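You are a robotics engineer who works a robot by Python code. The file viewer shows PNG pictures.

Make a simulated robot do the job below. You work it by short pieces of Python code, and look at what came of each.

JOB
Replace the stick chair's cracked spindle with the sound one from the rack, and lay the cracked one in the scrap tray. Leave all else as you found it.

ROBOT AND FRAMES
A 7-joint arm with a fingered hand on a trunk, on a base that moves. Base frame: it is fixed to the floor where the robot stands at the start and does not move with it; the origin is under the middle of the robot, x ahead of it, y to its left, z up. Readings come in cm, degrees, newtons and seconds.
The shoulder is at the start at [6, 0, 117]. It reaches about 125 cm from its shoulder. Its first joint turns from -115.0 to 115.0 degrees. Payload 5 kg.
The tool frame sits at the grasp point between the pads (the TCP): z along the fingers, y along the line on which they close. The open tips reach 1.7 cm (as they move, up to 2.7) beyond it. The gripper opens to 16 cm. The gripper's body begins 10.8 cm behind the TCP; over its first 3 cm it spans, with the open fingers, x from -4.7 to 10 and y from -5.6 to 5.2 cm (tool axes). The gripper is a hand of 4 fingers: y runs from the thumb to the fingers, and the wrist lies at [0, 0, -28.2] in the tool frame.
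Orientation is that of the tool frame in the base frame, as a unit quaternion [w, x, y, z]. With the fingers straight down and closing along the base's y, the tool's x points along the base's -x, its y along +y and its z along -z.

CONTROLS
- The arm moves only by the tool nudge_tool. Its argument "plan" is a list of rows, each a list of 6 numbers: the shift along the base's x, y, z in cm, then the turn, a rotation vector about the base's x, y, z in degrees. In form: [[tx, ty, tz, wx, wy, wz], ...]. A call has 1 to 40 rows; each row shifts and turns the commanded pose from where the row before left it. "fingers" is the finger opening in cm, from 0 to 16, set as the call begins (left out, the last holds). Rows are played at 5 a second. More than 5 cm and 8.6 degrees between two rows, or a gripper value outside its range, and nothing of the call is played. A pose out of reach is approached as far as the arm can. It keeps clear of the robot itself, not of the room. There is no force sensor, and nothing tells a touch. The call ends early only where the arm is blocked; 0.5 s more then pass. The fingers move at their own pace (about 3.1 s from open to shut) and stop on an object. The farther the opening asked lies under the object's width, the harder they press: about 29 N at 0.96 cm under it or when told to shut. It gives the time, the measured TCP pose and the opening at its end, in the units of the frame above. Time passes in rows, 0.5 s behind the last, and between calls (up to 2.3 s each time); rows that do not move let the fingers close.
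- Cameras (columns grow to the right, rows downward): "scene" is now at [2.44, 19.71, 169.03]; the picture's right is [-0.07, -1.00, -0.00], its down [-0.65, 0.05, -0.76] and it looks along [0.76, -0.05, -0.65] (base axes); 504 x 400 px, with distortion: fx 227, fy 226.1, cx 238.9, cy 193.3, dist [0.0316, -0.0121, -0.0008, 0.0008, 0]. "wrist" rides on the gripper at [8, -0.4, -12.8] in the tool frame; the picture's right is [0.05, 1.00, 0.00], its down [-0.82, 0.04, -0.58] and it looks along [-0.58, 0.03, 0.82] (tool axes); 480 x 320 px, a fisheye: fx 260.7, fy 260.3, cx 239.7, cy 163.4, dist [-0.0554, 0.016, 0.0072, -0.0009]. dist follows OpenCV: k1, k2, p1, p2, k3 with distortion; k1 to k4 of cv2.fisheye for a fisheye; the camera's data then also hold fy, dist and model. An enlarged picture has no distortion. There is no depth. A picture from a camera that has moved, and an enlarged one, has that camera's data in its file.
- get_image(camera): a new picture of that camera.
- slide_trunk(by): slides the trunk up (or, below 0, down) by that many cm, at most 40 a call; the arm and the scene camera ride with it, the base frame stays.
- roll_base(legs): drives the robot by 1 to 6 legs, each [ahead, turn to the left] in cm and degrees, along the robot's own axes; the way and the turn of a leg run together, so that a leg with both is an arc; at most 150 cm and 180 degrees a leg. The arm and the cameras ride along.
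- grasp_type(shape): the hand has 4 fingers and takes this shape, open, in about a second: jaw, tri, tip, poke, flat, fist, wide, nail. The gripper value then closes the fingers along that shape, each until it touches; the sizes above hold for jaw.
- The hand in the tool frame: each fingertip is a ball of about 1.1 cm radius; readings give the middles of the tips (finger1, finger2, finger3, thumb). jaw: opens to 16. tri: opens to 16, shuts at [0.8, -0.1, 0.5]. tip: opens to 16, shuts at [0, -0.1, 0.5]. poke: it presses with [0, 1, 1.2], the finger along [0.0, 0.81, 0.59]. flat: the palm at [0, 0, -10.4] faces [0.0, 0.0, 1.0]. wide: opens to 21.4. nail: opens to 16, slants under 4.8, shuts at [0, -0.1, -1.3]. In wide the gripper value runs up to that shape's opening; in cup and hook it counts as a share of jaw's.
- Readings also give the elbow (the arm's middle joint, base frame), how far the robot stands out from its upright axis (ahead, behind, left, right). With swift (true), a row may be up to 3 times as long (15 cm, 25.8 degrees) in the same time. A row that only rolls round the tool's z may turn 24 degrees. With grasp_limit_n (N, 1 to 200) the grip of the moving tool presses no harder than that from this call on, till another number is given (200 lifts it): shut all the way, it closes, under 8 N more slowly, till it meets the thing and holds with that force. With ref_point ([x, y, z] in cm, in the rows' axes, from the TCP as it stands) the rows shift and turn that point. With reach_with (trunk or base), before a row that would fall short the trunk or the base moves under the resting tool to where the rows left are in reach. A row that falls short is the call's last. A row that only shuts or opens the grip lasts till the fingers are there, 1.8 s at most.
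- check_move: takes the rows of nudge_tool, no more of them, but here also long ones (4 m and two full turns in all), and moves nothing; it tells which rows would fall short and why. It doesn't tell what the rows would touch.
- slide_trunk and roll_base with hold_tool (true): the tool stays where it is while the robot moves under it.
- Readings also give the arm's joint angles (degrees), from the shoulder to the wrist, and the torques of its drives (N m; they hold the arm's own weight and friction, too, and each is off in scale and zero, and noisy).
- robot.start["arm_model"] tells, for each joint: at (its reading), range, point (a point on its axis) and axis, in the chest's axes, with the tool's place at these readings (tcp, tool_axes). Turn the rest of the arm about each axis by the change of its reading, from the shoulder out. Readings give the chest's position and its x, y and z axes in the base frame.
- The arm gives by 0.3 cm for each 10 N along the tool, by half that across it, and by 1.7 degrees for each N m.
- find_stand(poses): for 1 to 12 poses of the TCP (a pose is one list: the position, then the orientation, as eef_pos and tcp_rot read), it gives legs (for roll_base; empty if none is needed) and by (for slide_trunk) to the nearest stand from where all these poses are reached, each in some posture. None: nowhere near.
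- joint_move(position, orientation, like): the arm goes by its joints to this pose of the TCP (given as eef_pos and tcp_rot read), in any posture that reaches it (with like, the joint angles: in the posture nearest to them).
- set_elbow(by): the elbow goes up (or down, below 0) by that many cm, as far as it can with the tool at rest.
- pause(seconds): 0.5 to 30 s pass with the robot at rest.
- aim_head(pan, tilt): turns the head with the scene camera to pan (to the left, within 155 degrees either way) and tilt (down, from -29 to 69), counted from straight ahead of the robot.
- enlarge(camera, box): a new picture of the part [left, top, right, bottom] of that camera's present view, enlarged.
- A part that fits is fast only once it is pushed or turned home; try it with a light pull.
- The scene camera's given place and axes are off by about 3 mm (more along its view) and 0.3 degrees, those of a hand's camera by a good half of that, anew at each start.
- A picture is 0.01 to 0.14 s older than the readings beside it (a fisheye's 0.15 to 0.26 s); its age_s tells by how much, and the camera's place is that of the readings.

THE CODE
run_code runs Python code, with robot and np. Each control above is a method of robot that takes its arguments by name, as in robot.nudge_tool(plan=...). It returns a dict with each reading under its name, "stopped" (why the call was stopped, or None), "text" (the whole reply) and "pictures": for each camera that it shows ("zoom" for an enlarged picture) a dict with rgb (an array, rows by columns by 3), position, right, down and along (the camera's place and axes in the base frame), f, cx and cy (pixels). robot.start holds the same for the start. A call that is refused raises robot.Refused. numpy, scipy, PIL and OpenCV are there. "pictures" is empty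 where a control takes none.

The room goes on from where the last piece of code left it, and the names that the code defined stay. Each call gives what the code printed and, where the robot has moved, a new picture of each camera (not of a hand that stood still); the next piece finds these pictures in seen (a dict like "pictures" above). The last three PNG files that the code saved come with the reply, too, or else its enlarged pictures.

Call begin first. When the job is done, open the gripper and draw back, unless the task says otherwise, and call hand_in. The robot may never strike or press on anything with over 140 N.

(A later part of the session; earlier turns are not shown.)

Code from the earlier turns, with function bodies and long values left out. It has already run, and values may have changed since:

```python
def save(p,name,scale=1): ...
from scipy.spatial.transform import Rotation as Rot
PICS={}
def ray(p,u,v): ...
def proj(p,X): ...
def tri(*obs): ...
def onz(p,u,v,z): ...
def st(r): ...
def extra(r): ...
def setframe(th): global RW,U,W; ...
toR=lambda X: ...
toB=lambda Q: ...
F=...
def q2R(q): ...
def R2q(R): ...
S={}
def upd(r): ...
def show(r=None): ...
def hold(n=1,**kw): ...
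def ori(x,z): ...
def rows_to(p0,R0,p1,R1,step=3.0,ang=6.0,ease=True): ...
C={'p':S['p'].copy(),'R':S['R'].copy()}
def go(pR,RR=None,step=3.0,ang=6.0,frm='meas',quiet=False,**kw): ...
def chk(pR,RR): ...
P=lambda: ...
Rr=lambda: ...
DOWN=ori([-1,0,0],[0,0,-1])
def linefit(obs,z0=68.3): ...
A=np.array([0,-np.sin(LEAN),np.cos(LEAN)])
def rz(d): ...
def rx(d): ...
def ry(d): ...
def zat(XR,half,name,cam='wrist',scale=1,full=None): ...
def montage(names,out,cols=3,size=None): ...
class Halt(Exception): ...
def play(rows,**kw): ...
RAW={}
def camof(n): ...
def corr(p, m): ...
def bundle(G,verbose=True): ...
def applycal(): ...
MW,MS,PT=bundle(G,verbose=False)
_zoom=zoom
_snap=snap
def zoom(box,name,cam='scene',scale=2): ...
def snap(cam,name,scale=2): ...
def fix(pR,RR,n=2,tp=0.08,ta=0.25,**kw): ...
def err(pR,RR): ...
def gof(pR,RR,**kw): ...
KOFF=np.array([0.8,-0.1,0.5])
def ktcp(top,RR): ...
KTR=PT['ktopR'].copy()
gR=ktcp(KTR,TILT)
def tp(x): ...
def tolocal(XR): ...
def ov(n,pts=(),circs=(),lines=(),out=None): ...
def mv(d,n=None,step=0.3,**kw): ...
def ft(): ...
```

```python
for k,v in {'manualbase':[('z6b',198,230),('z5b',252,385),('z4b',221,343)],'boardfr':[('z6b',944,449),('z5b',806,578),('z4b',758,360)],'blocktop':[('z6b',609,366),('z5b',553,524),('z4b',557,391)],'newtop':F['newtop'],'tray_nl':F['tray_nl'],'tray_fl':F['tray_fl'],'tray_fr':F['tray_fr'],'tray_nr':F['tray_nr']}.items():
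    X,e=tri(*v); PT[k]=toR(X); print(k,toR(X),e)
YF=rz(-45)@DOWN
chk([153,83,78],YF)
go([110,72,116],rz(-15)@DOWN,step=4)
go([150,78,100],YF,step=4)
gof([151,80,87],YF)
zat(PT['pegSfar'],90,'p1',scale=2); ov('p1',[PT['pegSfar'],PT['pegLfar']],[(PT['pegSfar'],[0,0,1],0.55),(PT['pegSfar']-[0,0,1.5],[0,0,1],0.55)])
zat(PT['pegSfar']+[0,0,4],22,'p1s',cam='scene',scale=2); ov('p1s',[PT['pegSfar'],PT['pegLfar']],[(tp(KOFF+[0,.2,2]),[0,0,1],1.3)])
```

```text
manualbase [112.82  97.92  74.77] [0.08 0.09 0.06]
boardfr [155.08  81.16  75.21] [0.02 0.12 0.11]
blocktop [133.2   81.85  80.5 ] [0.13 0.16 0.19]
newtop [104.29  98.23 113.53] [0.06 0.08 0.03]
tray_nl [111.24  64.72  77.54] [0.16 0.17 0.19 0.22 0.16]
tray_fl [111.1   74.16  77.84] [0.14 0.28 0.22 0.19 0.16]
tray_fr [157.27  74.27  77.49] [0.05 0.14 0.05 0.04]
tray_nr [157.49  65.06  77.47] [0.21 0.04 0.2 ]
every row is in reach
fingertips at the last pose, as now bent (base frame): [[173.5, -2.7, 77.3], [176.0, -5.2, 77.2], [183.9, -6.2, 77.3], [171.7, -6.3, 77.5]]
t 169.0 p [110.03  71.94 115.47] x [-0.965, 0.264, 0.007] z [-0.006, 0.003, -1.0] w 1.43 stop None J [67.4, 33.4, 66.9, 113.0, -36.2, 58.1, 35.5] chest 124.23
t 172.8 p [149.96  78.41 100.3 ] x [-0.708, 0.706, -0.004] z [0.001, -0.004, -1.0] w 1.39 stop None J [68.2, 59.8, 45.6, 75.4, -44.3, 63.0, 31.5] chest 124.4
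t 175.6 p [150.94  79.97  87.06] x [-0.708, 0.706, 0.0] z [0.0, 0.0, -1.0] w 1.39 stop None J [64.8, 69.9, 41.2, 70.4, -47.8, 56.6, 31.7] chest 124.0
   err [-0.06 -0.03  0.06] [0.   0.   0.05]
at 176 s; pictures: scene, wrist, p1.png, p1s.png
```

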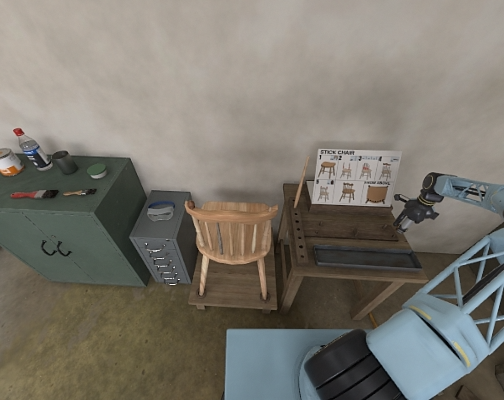

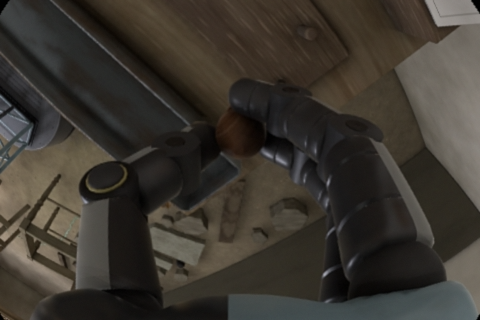

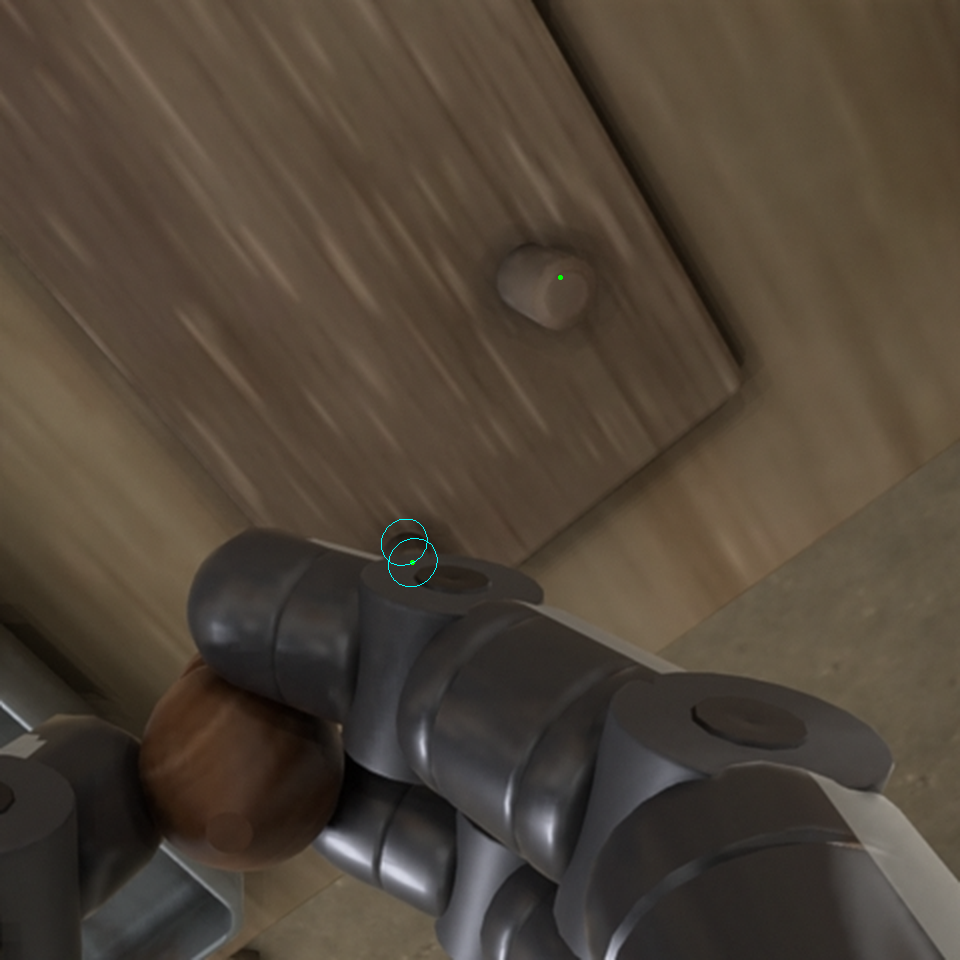

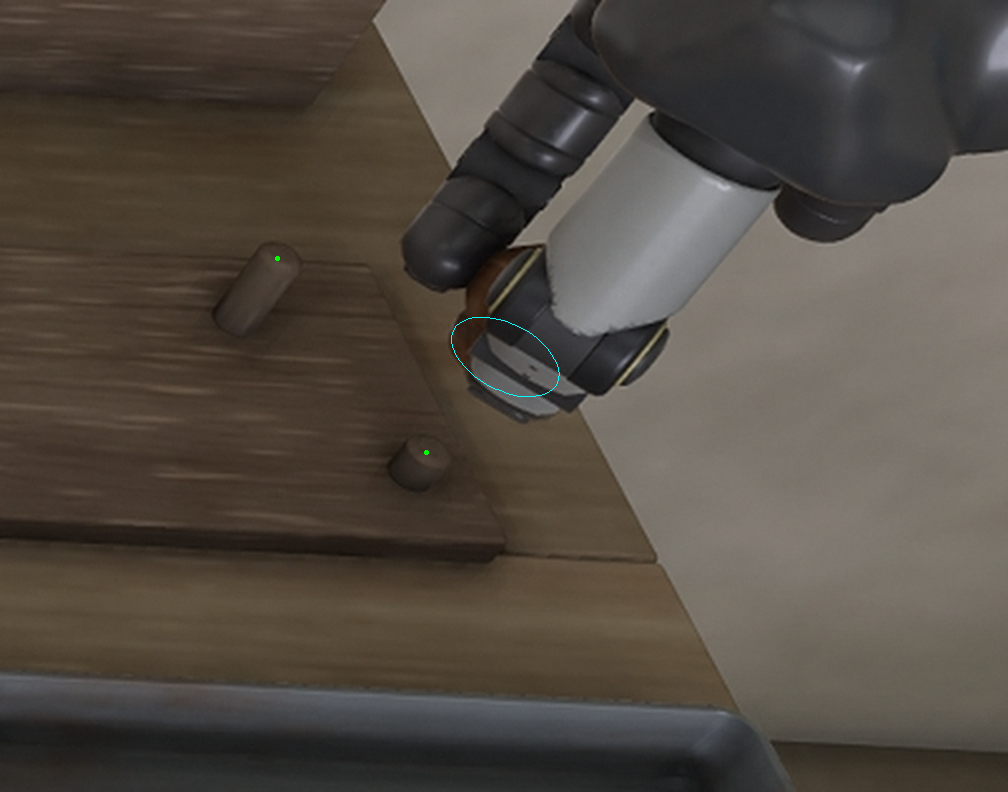

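```python
pg=PT['pegSfar']
for i,off in enumerate(([5,0,7.5],[3.5,-4.5,6])):
    gof(pg-YF@np.array(off),YF)
    zat((pg+PT['pegLfar'])/2,80,f'p{i+2}',scale=2); ov(f'p{i+2}',[PT['pegSfar'],PT['pegLfar']],[(PT['pegSfar']-[0,0,1.2],[0,0,1],0.6)])
```

```text
t 178.2 p [156.81  79.76  83.68] x [-0.708, 0.706, 0.0] z [0.0, 0.0, -1.0] w 1.39 stop None J [64.8, 76.1, 40.8, 59.6, -47.5, 59.3, 24.7] chest 124.16
   err [-0.01 -0.01 -0.2 ] [0.   0.   0.05]
t 180.7 p [159.03  84.04  82.29] x [-0.708, 0.706, -0.002] z [0.002, -0.0, -1.0] w 1.33 stop None J [59.1, 82.6, 40.7, 43.7, -45.8, 64.8, 19.3] chest 124.17
   err [ 0.09  0.03 -0.09] [-0.01 -0.11  0.05]
at 181 s; pictures: scene, wrist, p2.png, p3.png
```

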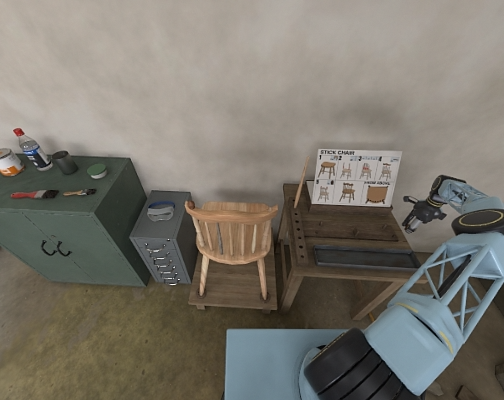

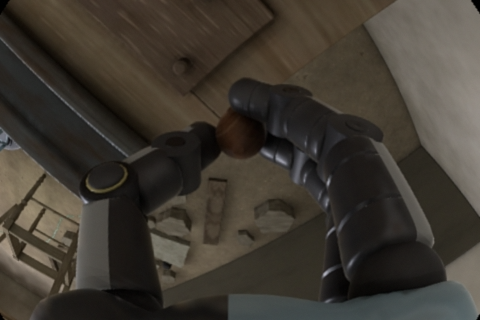

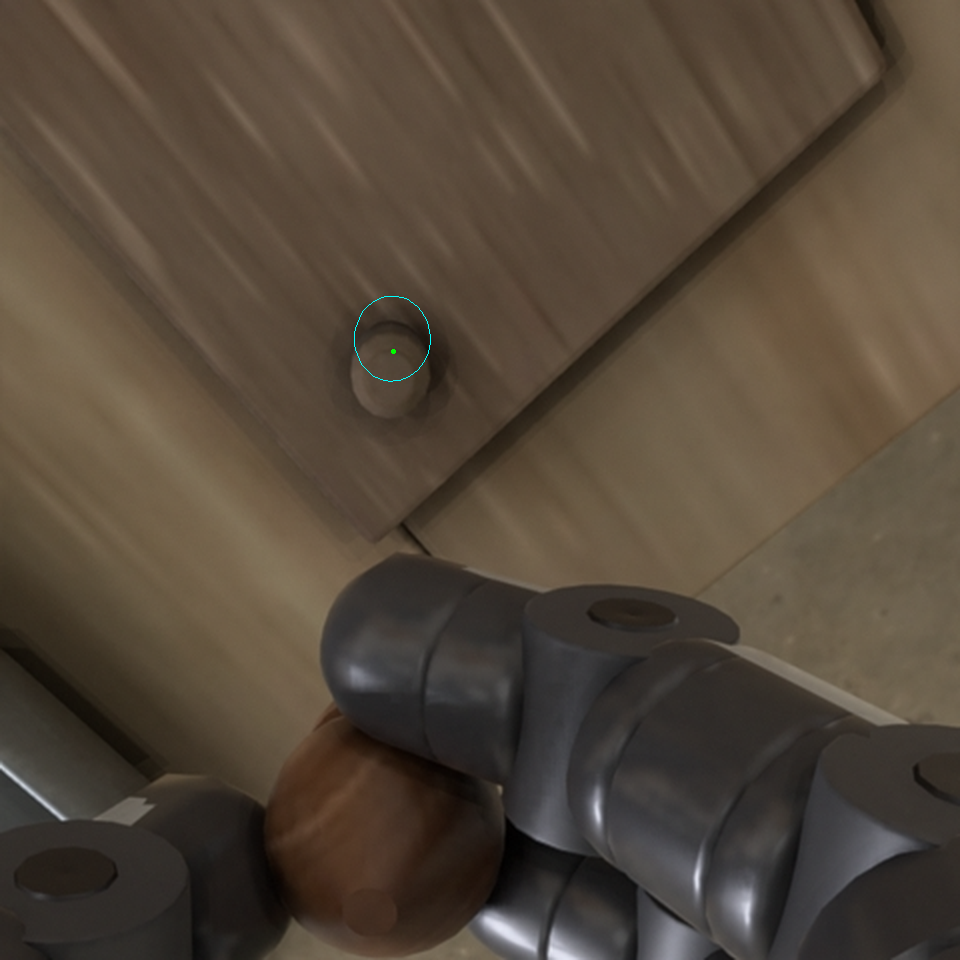

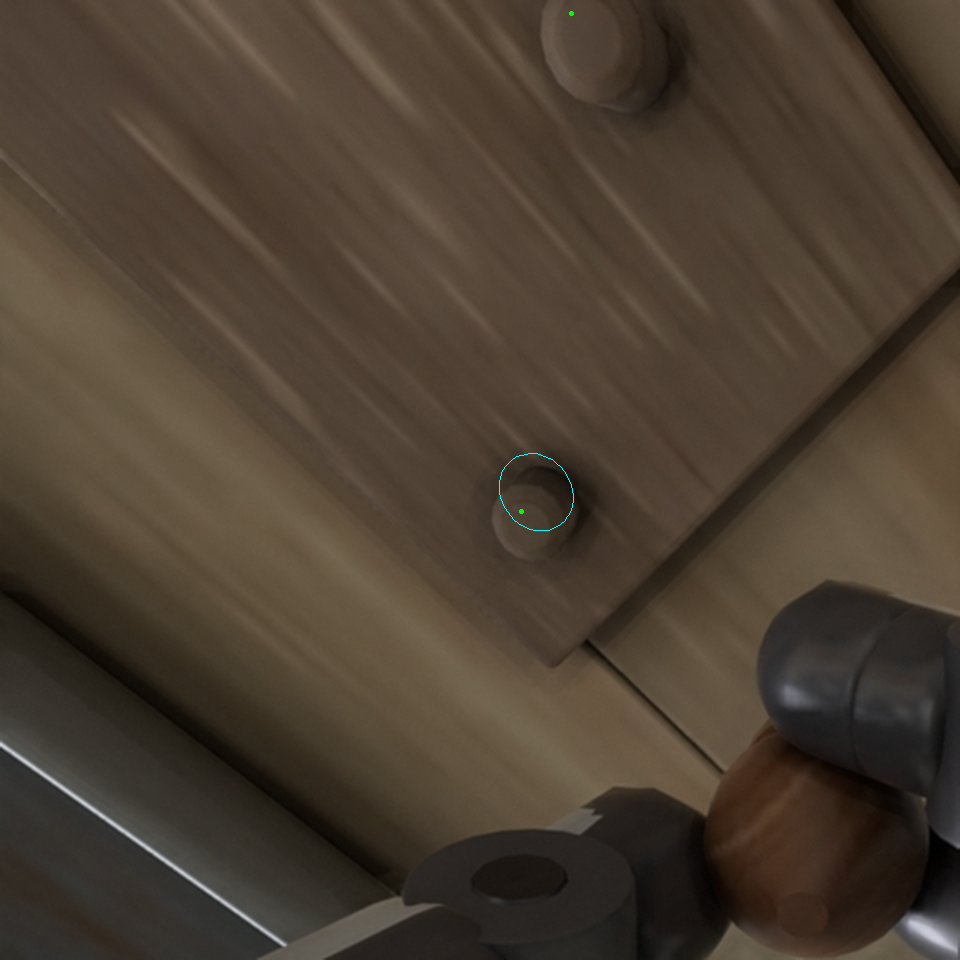

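```python
X,e=tri(('p2',390,377),('p3',527,524),('p1s',427,453)); print(toR(X),e)
print(toR(onz('p2',390,377,76.4)),toR(onz('p3',527,524,76.4)))
X,e=tri(('p1',568,291),('p3',586,35)); print(toR(X),e)
print('board',toR(tri(('p1',527,566),('p2',377,541),('p3',554,667),('p1s',505,541))[0]),toR(tri(('p1',741,385),('p2',885,72))[0]))
def inhand(n,u,v,z):
    c,d=ray(n,u,v); p,R=PICS[n]['tcp']; c=R.T@(c-p); d=R.T@d; return c+d*(z-c[2])/d[2]
for n,u,v in (('g1',481,595),('g2',493,594),('g3',499,595),('g4',496,657),('p1',229,832),('p2',370,912),('p3',803,914)): print(n,inhand(n,u,v,-1.7))
for n,u,v in (('g4',498,590),('p1',242,770),('p2',384,835),('p3',817,845)): print(n,inhand(n,u,v,0.3))
```

```text
[153.43  83.19  76.38] [0.17 0.05 0.17]
[153.51  83.04  76.4 ] [153.47  83.23  76.4 ]
[150.44  88.5   78.48] [0.01 0.01]
board [155.42  82.32  75.37] [155.5   90.87  74.83]
g1 [ 0.75 -0.03 -1.7 ]
g2 [ 0.8   0.08 -1.7 ]
g3 [ 0.87  0.06 -1.7 ]
g4 [ 0.83  0.08 -1.7 ]
p1 [ 1.1  -0.12 -1.7 ]
p2 [ 0.74 -0.08 -1.7 ]
p3 [ 1.16 -0.07 -1.7 ]
g4 [0.86 0.12 0.3 ]
p1 [0.89 0.07 0.3 ]
p2 [0.61 0.09 0.3 ]
p3 [0.97 0.12 0.3 ]
at 181 s; pictures: none, as the robot has not moved
```

```python
for n in ('c0','c1','c2','c6','c7','c8','c9','g1','g2','g3','g4','p1','p2','p3'):
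    q=RAW[n]; p,R=q['tcp']; print(n,R.T@(q['position']-p),np.round(R.T@q['along'],4).tolist(),np.round(R.T@q['right'],4).tolist(),q['f'],q['cx'],q['cy'],q['age_s'])
for i in range(3):
    r=robot.get_image(camera='wrist'); print(r['clock'],toR(r['eef_pos']),r['tcp_rot'],toR(r['pictures']['wrist']['position']),r['pictures']['wrist']['along'].tolist())
    upd(robot.pause(seconds=0.5)); print(P())
```

```text
c0 [  8.27  -0.29 -12.8 ] [-0.5763, 0.0306, 0.8167] [0.0513, 0.9987, -0.0013] 1152.4 153.9 459.6 0.203
c1 [  7.95  -0.38 -12.74] [-0.5781, 0.0318, 0.8154] [0.0529, 0.9986, -0.0015] 1165.4 288.1 446.7 0.197
c2 [  7.95  -0.34 -12.74] [-0.5765, 0.0325, 0.8164] [0.054, 0.9985, -0.0016] 1095.5 361.5 541.3 0.192
c6 [  8.2   -0.35 -12.92] [-0.5741, 0.0289, 0.8183] [0.0514, 0.9987, 0.0008] 1101.9 119.1 533.2 0.194
c7 [  8.07  -0.29 -12.76] [-0.5765, 0.0325, 0.8165] [0.0541, 0.9985, -0.0015] 1153.8 82.5 413.2 0.17
c8 [  8.06  -0.29 -12.89] [-0.5765, 0.0309, 0.8165] [0.0511, 0.9987, -0.0017] 1166.8 167.6 431.7 0.194
c9 [  8.07  -0.44 -12.88] [-0.5759, 0.0309, 0.817] [0.0529, 0.9986, -0.0004] 1159.6 130.1 427.2 0.201
g1 [  8.14  -0.4  -12.75] [-0.5791, 0.0293, 0.8147] [0.0493, 0.9988, -0.0008] 605.4 239.8 319.1 0.194
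g2 [  8.2   -0.29 -12.79] [-0.5764, 0.0286, 0.8166] [0.0495, 0.9989, -0.0001] 606.2 245.1 317.0 0.172
g3 [  8.17  -0.36 -12.77] [-0.5778, 0.0302, 0.8157] [0.0489, 0.9987, -0.0023] 604.6 246.7 321.8 0.197
g4 [  7.94  -0.31 -12.71] [-0.575, 0.0304, 0.8176] [0.0511, 0.9987, -0.0012] 446.4 246.5 349.3 0.189
p1 [  8.21  -0.36 -12.79] [-0.5761, 0.0279, 0.8169] [0.0503, 0.9988, 0.0012] 519.9 117.6 442.8 0.198
p2 [  7.98  -0.35 -13.03] [-0.5751, 0.029, 0.8176] [0.0521, 0.9986, 0.0012] 611.8 188.4 487.7 0.173
p3 [  8.23  -0.37 -12.75] [-0.576, 0.0319, 0.8169] [0.0528, 0.9987, -0.0017] 570.5 404.3 487.1 0.18
Traceback (most recent call last):
  File "code34", line 5, in <module>
    r=robot.get_image(camera='wrist'); print(r['clock'],toR(r['eef_pos']),r['tcp_rot'],toR(r['pictures']['wrist']['position']),r['pictures']['wrist']['along'].tolist())
                                             ~^^^^^^^^^
KeyError: 'clock'
at 181 s; pictures: none, as the robot has not moved
```

```python
ns=[n for n in RAW if 'tcp' in RAW[n] and camof(n)=='wrist']
CAMP=np.mean([RAW[n]['tcp'][1].T@(RAW[n]['position']-RAW[n]['tcp'][0]) for n in ns],0)
Bm=np.mean([RAW[n]['tcp'][1].T@np.stack([RAW[n]['right'],RAW[n]['down'],RAW[n]['along']],1) for n in ns],0)
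CAMR=Rot.from_matrix(Bm).as_matrix(); print(len(ns),CAMP,CAMR.round(4).tolist())
CAMP=(CAMP*2+np.array([8.03,-0.37,-12.8]))/3
def toolfromcam(q):
    B=Rot.from_matrix(np.stack([q['right'],q['down'],q['along']],1)).as_matrix(); R=B@CAMR.T
    return np.array(q['position'])-R@CAMP,R
CM={'p':S['p'].copy(),'R':S['R'].copy()}; LOG=[]
def rv_(Ra,Rb): return Rot.from_matrix(Ra@Rb.T).as_rotvec(degrees=True)
def play(rows,**kw):
    for i in range(0,len(rows),40):
        r=upd(robot.nudge_tool(plan=rows[i:i+40],**kw))
        for row in rows[i:i+40]:
            CM['p']=CM['p']+np.array(row[:3]); CM['R']=Rot.from_rotvec(row[3:],degrees=True).as_matrix()@CM['R']
        if r['stopped'] or 'out of reach' in r['text'] or 'short' in r['text']:
            show(r); CM['p']=S['p'].copy(); CM['R']=S['R'].copy(); raise Halt(str(r['stopped']))
    return True
def resid():
    q=robot.get_image(camera='wrist')['pictures']['wrist']; p2,R2=toolfromcam(q)
    a=np.r_[toR(S['p']-CM['p']),toR(rv_(S['R'],CM['R']))]; b=np.r_[toR(p2-CM['p']),toR(rv_(R2,CM['R']))]
    return a,b
PC=lambda: toR(CM['p'])
RC=lambda: RW.T@CM['R']
def go(pR,RR=None,step=3.0,ang=6.0,quiet=False,settle=1,**kw):
    p1=toB(np.array(pR,float)); R1=CM['R'] if RR is None else RW@RR
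    play(rows_to(CM['p'],CM['R'],p1,R1,step,ang)+[[0]*6]*settle,**kw)
    a,b=resid(); LOG.append((a+b)/2)
    if not quiet: print('at',PC(),'res',a,b,'w',S['r']['width'],'J',S['r']['joint angles'])
def mv(d,step=0.3,quiet=False,settle=0,**kw):
    d=np.array(d,float); n=max(1,int(np.ceil(np.linalg.norm(d)/step-1e-6)))
    play([[float(a) for a in np.r_[toB(d)/n,0,0,0]]]*n+[[0]*6]*settle,**kw)
    a,b=resid()
    if not quiet: print('at',PC(),'res',(a+b)/2,'tq',S['r']['joint torques'],'w',S['r']['width'])
    return (a+b)/2
def recenter(n):
    m=np.mean(LOG[-n:],0); CM['p']=CM['p']+toB(m[:3]); CM['R']=Rot.from_rotvec(toB(m[3:]),degrees=True).as_matrix()@CM['R']; print('recentered',m,np.std(LOG[-n:],0))
    for i in range(len(LOG)): LOG[i]=LOG[i]-m
pg=np.array([153.47,83.17,76.4])
for off in ([5,0,7],[4,-3,7],[6,2,6],[5,0,6],[4,-4,8],[5,0,7]):
    go(pg-YF@np.array(off),YF)
recenter(6)
```

```text
18 [  8.1   -0.37 -12.83] [[0.0515, -0.8158, -0.576], [0.9987, 0.0417, 0.0302], [-0.0006, -0.5768, 0.8169]]
at [157.01  79.63  83.4 ] res [ 0.09  0.09  0.14  0.11 -0.01  0.14] [-0.04  0.07  0.13  0.11 -0.04  0.02] w 1.32 J [65.0, 76.2, 40.9, 59.6, -47.8, 59.1, 24.7]
at [158.42  82.46  83.4 ] res [-0.01  0.07 -0.04  0.13  0.1   0.14] [-0.12  0.05  0.01  0.05  0.1   0.08] w 1.32 J [61.6, 79.7, 41.1, 49.9, -46.4, 63.1, 21.2]
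at [156.3   77.51  82.4 ] res [ 0.    0.4  -0.1   0.13  0.1   0.14] [-0.22  0.28 -0.01 -0.02  0.15  0.06] w 1.34 J [66.5, 75.3, 40.2, 64.2, -48.6, 56.3, 26.3]
at [157.01  79.63  82.4 ] res [-0.2   0.19  0.11  0.13  0.1   0.14] [-0.21  0.13  0.13 -0.14  0.03 -0.01] w 1.34 J [64.5, 77.0, 40.4, 59.0, -47.6, 58.6, 24.6]
at [159.13  83.17  84.4 ] res [ 0.05 -0.01  0.21  0.13  0.1   0.14] [-0.07 -0.04  0.21  0.03 -0.   -0.03] w 1.35 J [61.1, 79.9, 42.1, 47.3, -46.5, 65.2, 20.3]
at [157.01  79.63  83.4 ] res [-0.03 -0.08 -0.05  0.13  0.1   0.14] [-0.18 -0.04  0.07  0.02  0.03  0.06] w 1.34 J [64.9, 75.7, 40.4, 60.0, -47.1, 58.9, 24.5]
recentered [-0.08  0.09  0.07  0.07  0.06  0.09] [0.07 0.13 0.09 0.04 0.05 0.02]
at 189 s; pictures: scene, wrist
```

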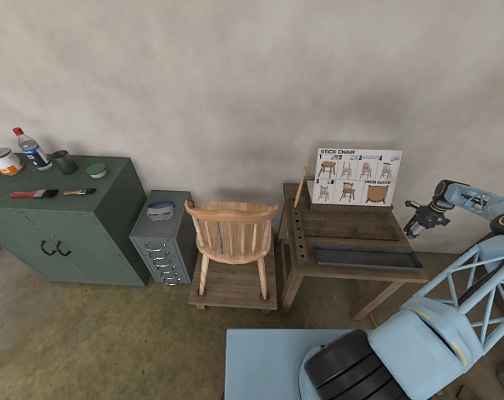

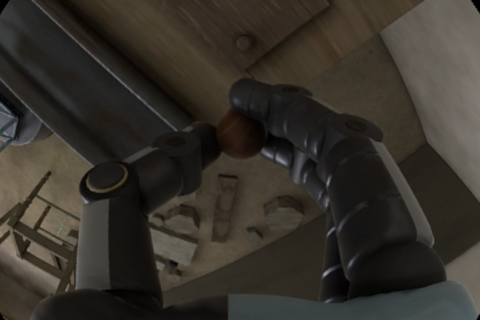

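```python
def fuse(q,wc=0.2):
    p2,R2=toolfromcam(q)
    p=(1-wc)*(S['p']+p2)/2+wc*CM['p']
    R=Rot.from_matrix([S['R'],R2,CM['R']]).mean([(1-wc)*0.4,(1-wc)*0.6,wc]).as_matrix()
    return p,R
def mkcam(q,p,R):
    o=dict(q); o['position']=p+R@CAMP; o['right'],o['down'],o['along']=(R@CAMR).T; o=corr(o,MW); o['tcp']=(p,R); return o
WC=[0.2]
def reg(p,name,cam):
    p['cam']=cam; p['tcp']=(S['p'].copy(),S['R'].copy()); RAW[name]=p
    PICS[name]=mkcam(p,*fuse(p,WC[0])) if cam=='wrist' else corr(p,MS); return PICS[name]
def zoom(box,name,cam='scene',scale=2): return reg(_zoom(box,name,cam,scale),name,cam)
def snap(cam,name,scale=2): return reg(_snap(cam,name,scale),name,cam)
def now():
    q=robot.get_image(camera='wrist')['pictures']['wrist']; p,R=fuse(q,WC[0]); return toR(p),RW.T@R
def tp(x):
    p,R=now(); return p+R@np.array(x,float)
for n in ns:
    q=RAW[n]; p,R=q['tcp']; p2,R2=toolfromcam(q); PICS[n]=mkcam(q,(p+p2)/2,Rot.from_matrix([R,R2]).mean().as_matrix())
for n,u,v in (('g1',481,595),('g2',493,594),('g3',499,595),('g4',496,657),('p1',229,832),('p2',370,912),('p3',803,914)): print(n,inhand(n,u,v,-1.7))
for n,u,v in (('g4',498,590),('p1',242,770),('p2',384,835),('p3',817,845)): print(n,inhand(n,u,v,0.3))
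print(toR(onz('p2',390,377,76.4)),toR(onz('p3',527,524,76.4)))
go(pg-YF@np.array([4.5,0,5.5]),YF)
zat(tp([3,0,3]),75,'p4',scale=2); ov('p4',[pg],[(pg,[0,0,1],0.6)])
```

```text
g1 [ 0.7   0.01 -1.7 ]
g2 [ 0.66  0.02 -1.7 ]
g3 [ 0.78  0.05 -1.7 ]
g4 [ 0.88  0.03 -1.7 ]
p1 [ 0.95 -0.1  -1.7 ]
p2 [ 0.95 -0.09 -1.7 ]
p3 [ 0.97 -0.09 -1.7 ]
g4 [0.92 0.07 0.3 ]
p1 [0.75 0.09 0.3 ]
p2 [0.8  0.08 0.3 ]
p3 [0.78 0.1  0.3 ]
[153.48  83.08  76.4 ] [153.51  83.16  76.4 ]
at [156.65  79.99  81.9 ] res [-0.1  -0.24 -0.06  0.    0.    0.14] [-0.08 -0.18 -0.02 -0.05  0.03  0.03] w 1.34 J [64.3, 76.7, 39.7, 59.7, -47.1, 57.9, 24.8]
at 190 s; pictures: scene, wrist, p4.png
```

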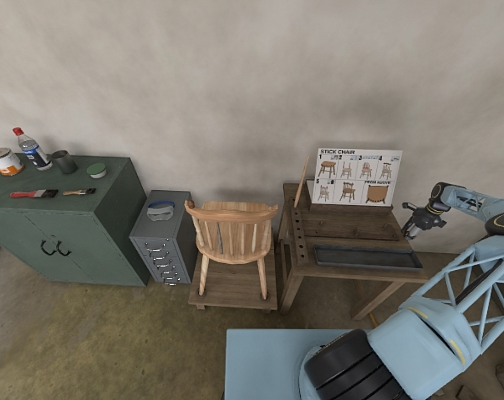

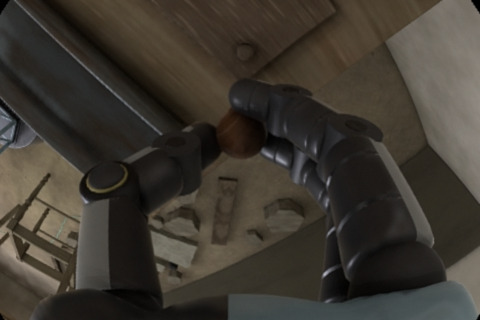

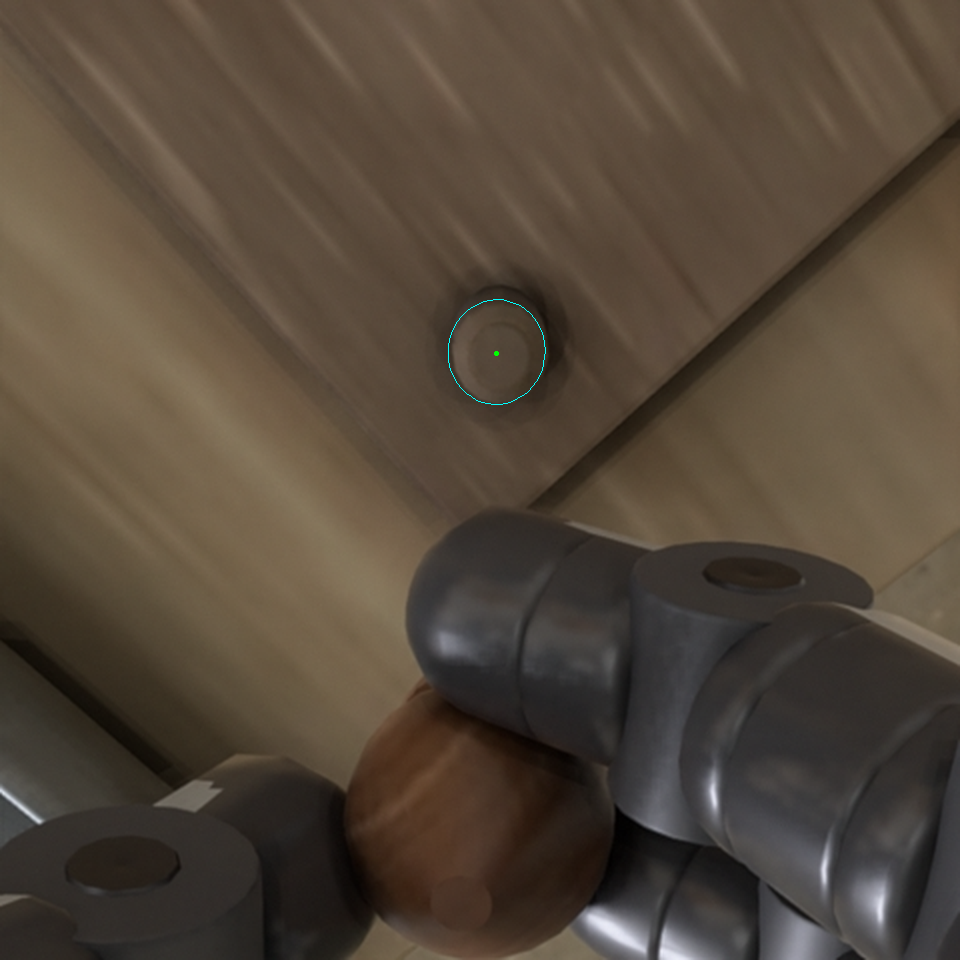

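```python
base0=inhand('g1',481,498,0.3)-inhand('g1',481,595,-1.7); print('baseline',base0)
def knobpose(n,top,cen):
    t=inhand(n,*top,-1.7); c=inhand(n,*cen,0.3); c[:2]-=base0[:2]; d=(c-t)/np.linalg.norm(c-t)
    print('top',t,'cen',c,'tilt',np.degrees(d[:2]),'base',t+4.2*d); return t,d
t,d=knobpose('p4',(461,903),(479,820))
def align(RR,dl,target):
    v=RR@dl; ax=np.cross(v,target); return Rot.from_rotvec(ax/np.linalg.norm(ax)*np.arcsin(np.linalg.norm(ax))).as_matrix()@RR
Rk=align(YF,d,np.array([0,0,-1.])); bl=t+4.2*d
go(pg+[0,0,2.5]-Rk@bl,Rk)
go(pg+[0,0,0.6]-Rk@bl,Rk,step=0.7)
print('base now',tp(bl))
zat(tp([1,0,1]),75,'p5',scale=2)
zat(pg+[0,0,1],14,'p5s',cam='scene',scale=2); ov('p5s',[pg],[(tp(bl),[0,0,1],1.3)])
```

```text
baseline [0.12 0.   2.  ]
top [ 1.02 -0.01 -1.7 ] cen [0.73 0.19 0.3 ] tilt [-8.29  5.66] base [0.41 0.41 2.44]
at [153.89  82.51  81.28] res [-0.17 -0.15  0.   -0.02 -0.09  0.12] [-0.18 -0.12  0.1  -0.19 -0.12  0.1 ] w 1.34 J [64.0, 82.2, 45.9, 51.0, -42.1, 65.7, 18.5]
at [153.89  82.51  79.38] res [-0.14 -0.17  0.07 -0.02 -0.09  0.12] [-0.23 -0.13  0.17 -0.08 -0.16  0.04] w 1.34 J [63.5, 83.6, 45.3, 50.0, -42.1, 64.8, 18.0]
base now [153.33  83.05  77.09]
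at 192 s; pictures: scene, wrist, p5.png, p5s.png
```

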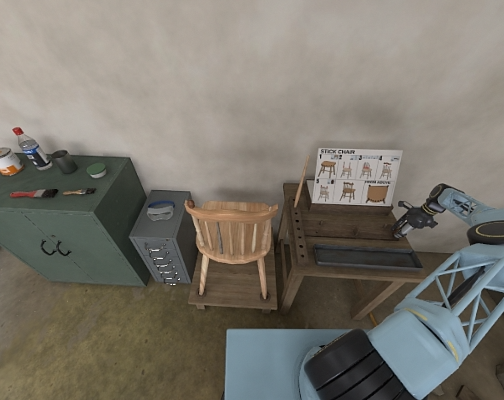

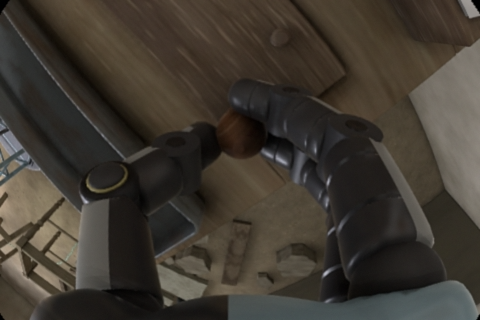

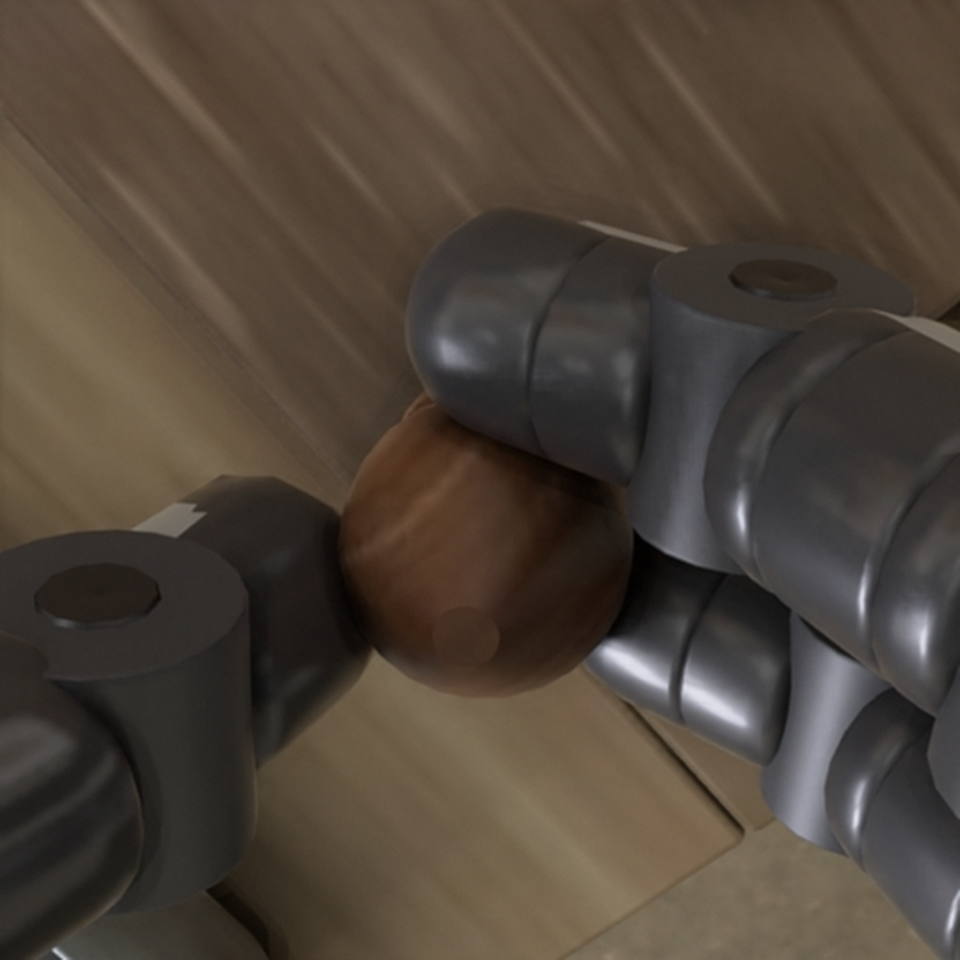

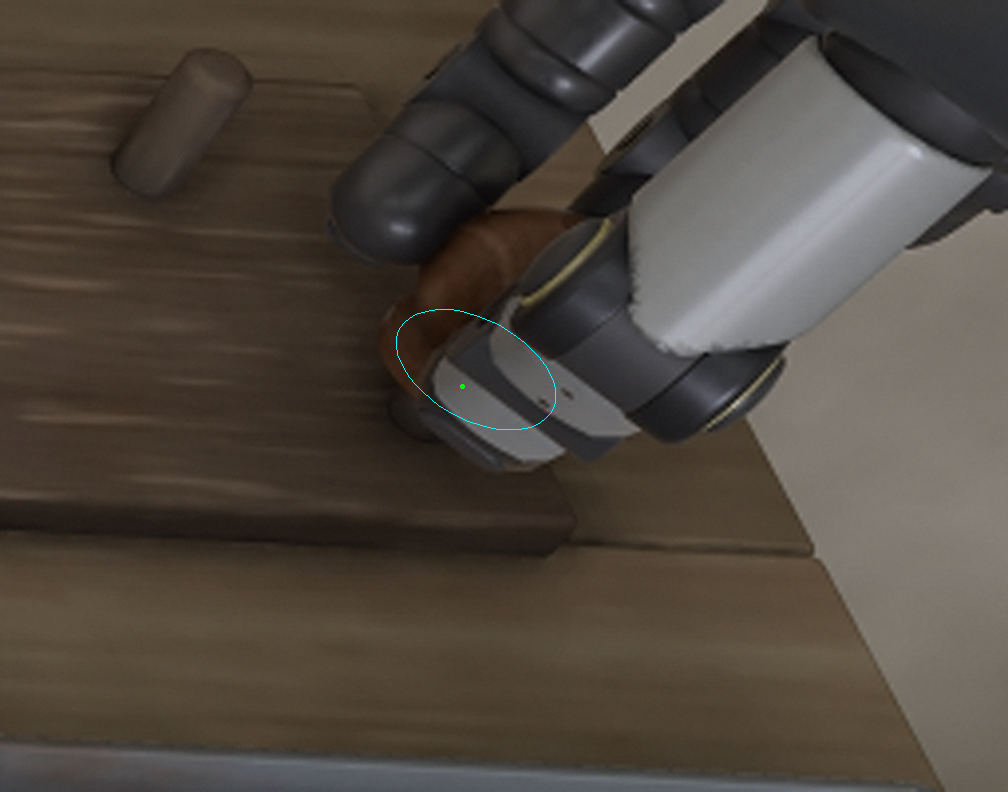

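```python
mv([0.16,0.12,0])
for i in range(5): mv([0,0,-0.4],step=0.2); print('   base',tp(bl))
zat(tp([1,0,1]),75,'p6',scale=1)
zat(pg+[0,0,1],14,'p6s',cam='scene',scale=2); ov('p6s',[pg],[(pg-[0,0,1.2],[0,0,1],1.3)])
```

```text
at [154.05  82.63  79.38] res [-0.05 -0.18  0.   -0.04 -0.1   0.13] tq [-1.22, -52.45, 9.75, -9.91, 0.36, -0.12, -0.17] w 1.34
at [154.05  82.63  78.98] res [-0.23 -0.02  0.07 -0.08 -0.09  0.1 ] tq [-0.25, -52.45, 9.05, -10.03, 0.49, -0.3, -0.22] w 1.34
   base [153.45  83.27  76.65]
at [154.05  82.63  78.58] res [-0.08 -0.06 -0.04 -0.1  -0.11  0.15] tq [-1.81, -52.96, 9.76, -10.58, 0.86, -0.72, -0.13] w 1.34
   base [153.56  83.24  76.16]
at [154.05  82.63  78.18] res [-0.17 -0.05  0.05 -0.09 -0.12  0.11] tq [-1.32, -53.52, 9.99, -9.53, 0.66, -0.86, -0.21] w 1.32
   base [153.5   83.25  75.84]
at [154.05  82.63  77.78] res [-0.07 -0.09  0.1  -0.09 -0.08  0.13] tq [-1.0, -51.77, 10.4, -10.55, 0.38, -0.63, -0.08] w 1.32
   base [153.58  83.22  75.48]
at [154.05  82.63  77.38] res [-0.13 -0.05  0.26 -0.15 -0.17  0.1 ] tq [-0.56, -48.95, 8.16, -10.28, 0.06, -1.21, -0.22] w 1.33
   base [153.53  83.24  75.21]
at 197 s; pictures: scene, wrist, p6.png, p6s.png
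```

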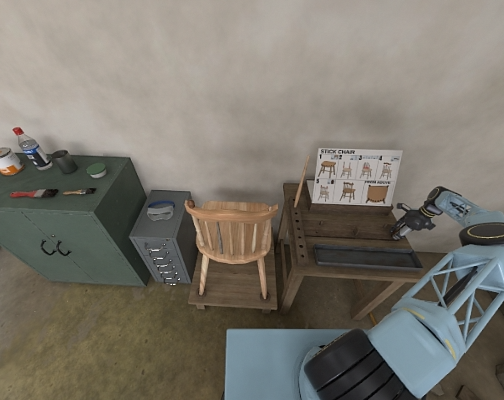

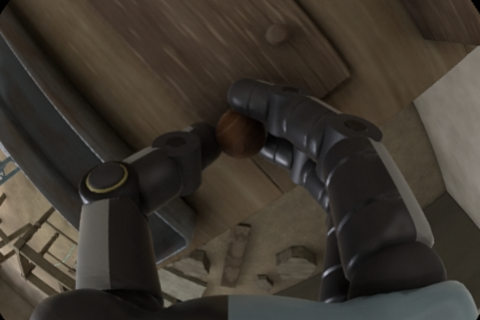

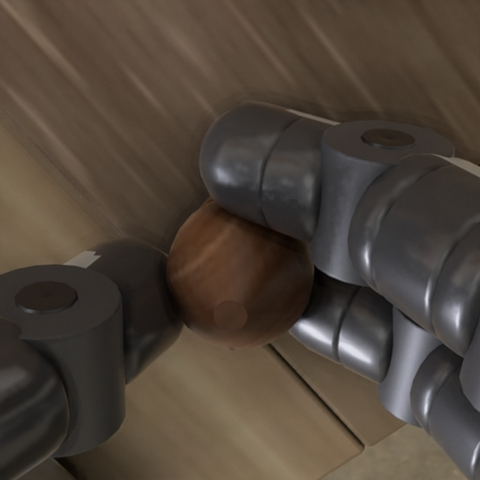

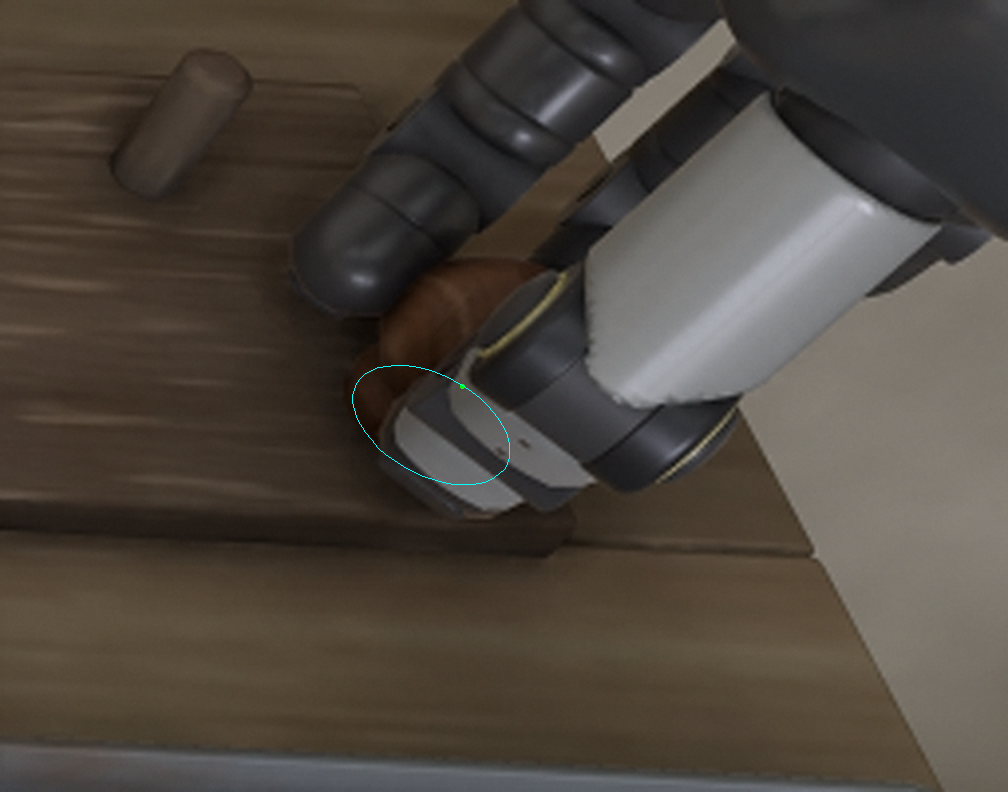

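```python
mv([0,0,0.15]); play([[0]*6]*5,fingers=4.8); ft()
mv([0,0,5],step=1)
KF=pg+[0,0,-1.15+4.2]
zat(KF,75,'p7',scale=1); ov('p7',[KF],[(KF-[0,0,2],[0,0,1],1.5),(KF-[0,0,4.2],[0,0,1],1.3)])
go([150,78,100],YF,step=4)
zat(pg+[0,0,1],14,'p7s',cam='scene',scale=1); ov('p7s',[KF],[(KF-[0,0,2],[0,0,1],1.5),(KF-[0,0,4.2],[0,0,1],1.3)])
montage(['p7','p7s'],'m',2)
```

```text
at [154.05  82.63  77.53] res [-0.13 -0.05  0.12 -0.18 -0.17  0.1 ] tq [-2.22, -52.55, 8.69, -11.05, 0.4, -1.37, -0.28] w 1.33
   tips [[2.98, 3.34, 0.65], [-0.04, 3.51, 0.56], [-3.06, 12.32, -1.48], [0.03, -3.69, 0.38]] tq [-0.6, -52.95, 9.28, -10.77, 0.48, -0.12, -0.3]
at [154.05  82.63  82.53] res [-0.07  0.07  0.07 -0.05 -0.14  0.1 ] tq [-0.45, -52.59, 9.76, -10.31, 0.58, 0.0, -0.16] w 4.9
at [150.  78. 100.] res [-0.   -0.1   0.08  0.11 -0.01 -0.11] [-0.2  -0.15  0.14  0.14  0.11 -0.1 ] w 4.9 J [68.9, 59.1, 45.6, 76.3, -43.6, 62.3, 31.2]
at 203 s; pictures: scene, wrist, p7.png, p7s.png, m.png
```

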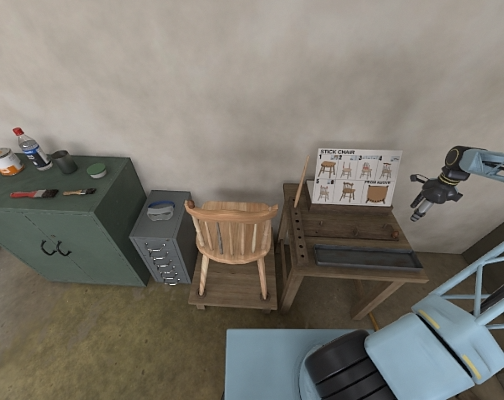

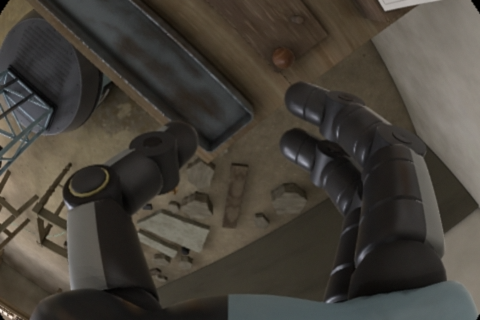

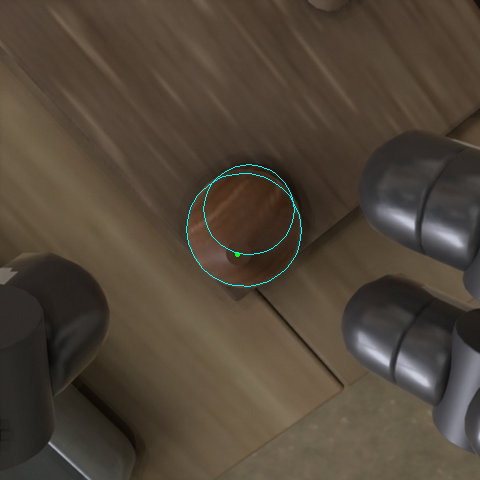

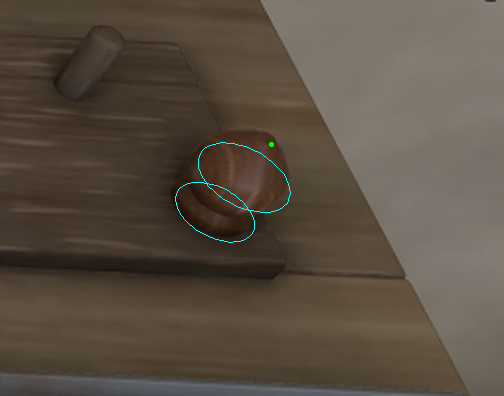

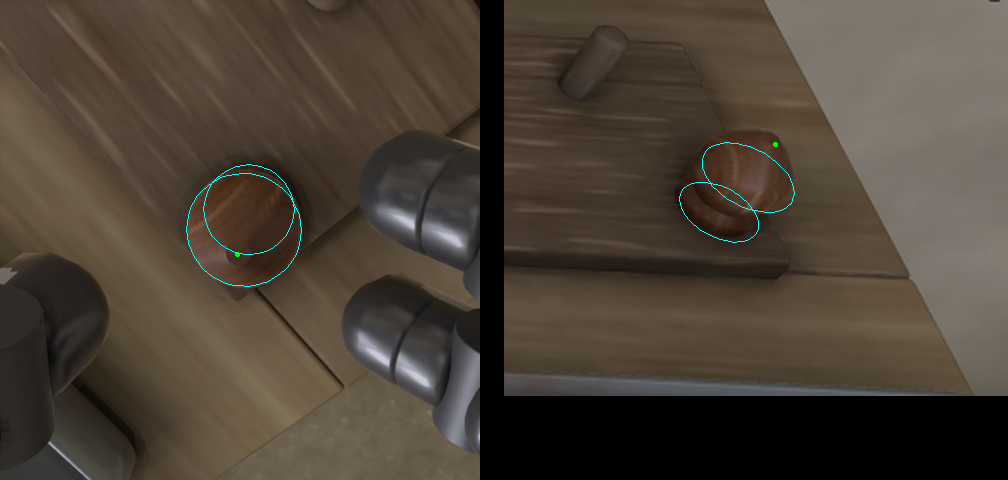

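```python
pn=PT['pegSnear']; pl=PT['pegLnear']
go([139,83,90],DOWN,step=4)
zat([133.2,83.5,80.4],70,'q0',scale=1)
go([133,80,88],DOWN)
zat([133.2,83.5,80.4],70,'q1',scale=1)
go([121,84,86],DOWN)
zat((pn+pl)/2,70,'q2',scale=1)
go([116,81,85],DOWN)
zat((pn+pl)/2,70,'q3',scale=1)
for n in ('q2','q3'): ov(n,[pn,pl])
montage(['q0','q1','q2','q3'],'m',2)
```

```text
at [139.  83.  90.] res [-0.17 -0.04  0.28 -0.14  0.08 -0.03] [-0.08 -0.01  0.33 -0.17 -0.   -0.21] w 4.9 J [63.2, 66.6, 48.9, 81.1, -54.9, 57.8, 2.2]
at [133.  80.  88.] res [-0.05 -0.17  0.01 -0.14  0.08 -0.03] [-0.01 -0.24  0.05 -0.15 -0.01 -0.18] w 4.9 J [63.4, 64.1, 47.8, 91.7, -57.8, 52.1, 10.6]
at [121.  84.  86.] res [-0.04 -0.02  0.18 -0.22 -0.06 -0.03] [-0.04 -0.09  0.06 -0.26 -0.19 -0.21] w 4.9 J [52.9, 65.1, 46.1, 93.1, -59.4, 49.6, 22.3]
at [116.  81.  85.] res [ 0.03 -0.29  0.01 -0.11 -0.03 -0.03] [-0.11 -0.25  0.06 -0.03 -0.09 -0.07] w 4.9 J [50.9, 62.7, 44.5, 100.8, -62.0, 44.9, 30.2]
at 210 s; pictures: scene, wrist, q2.png, q3.png, m.png
```

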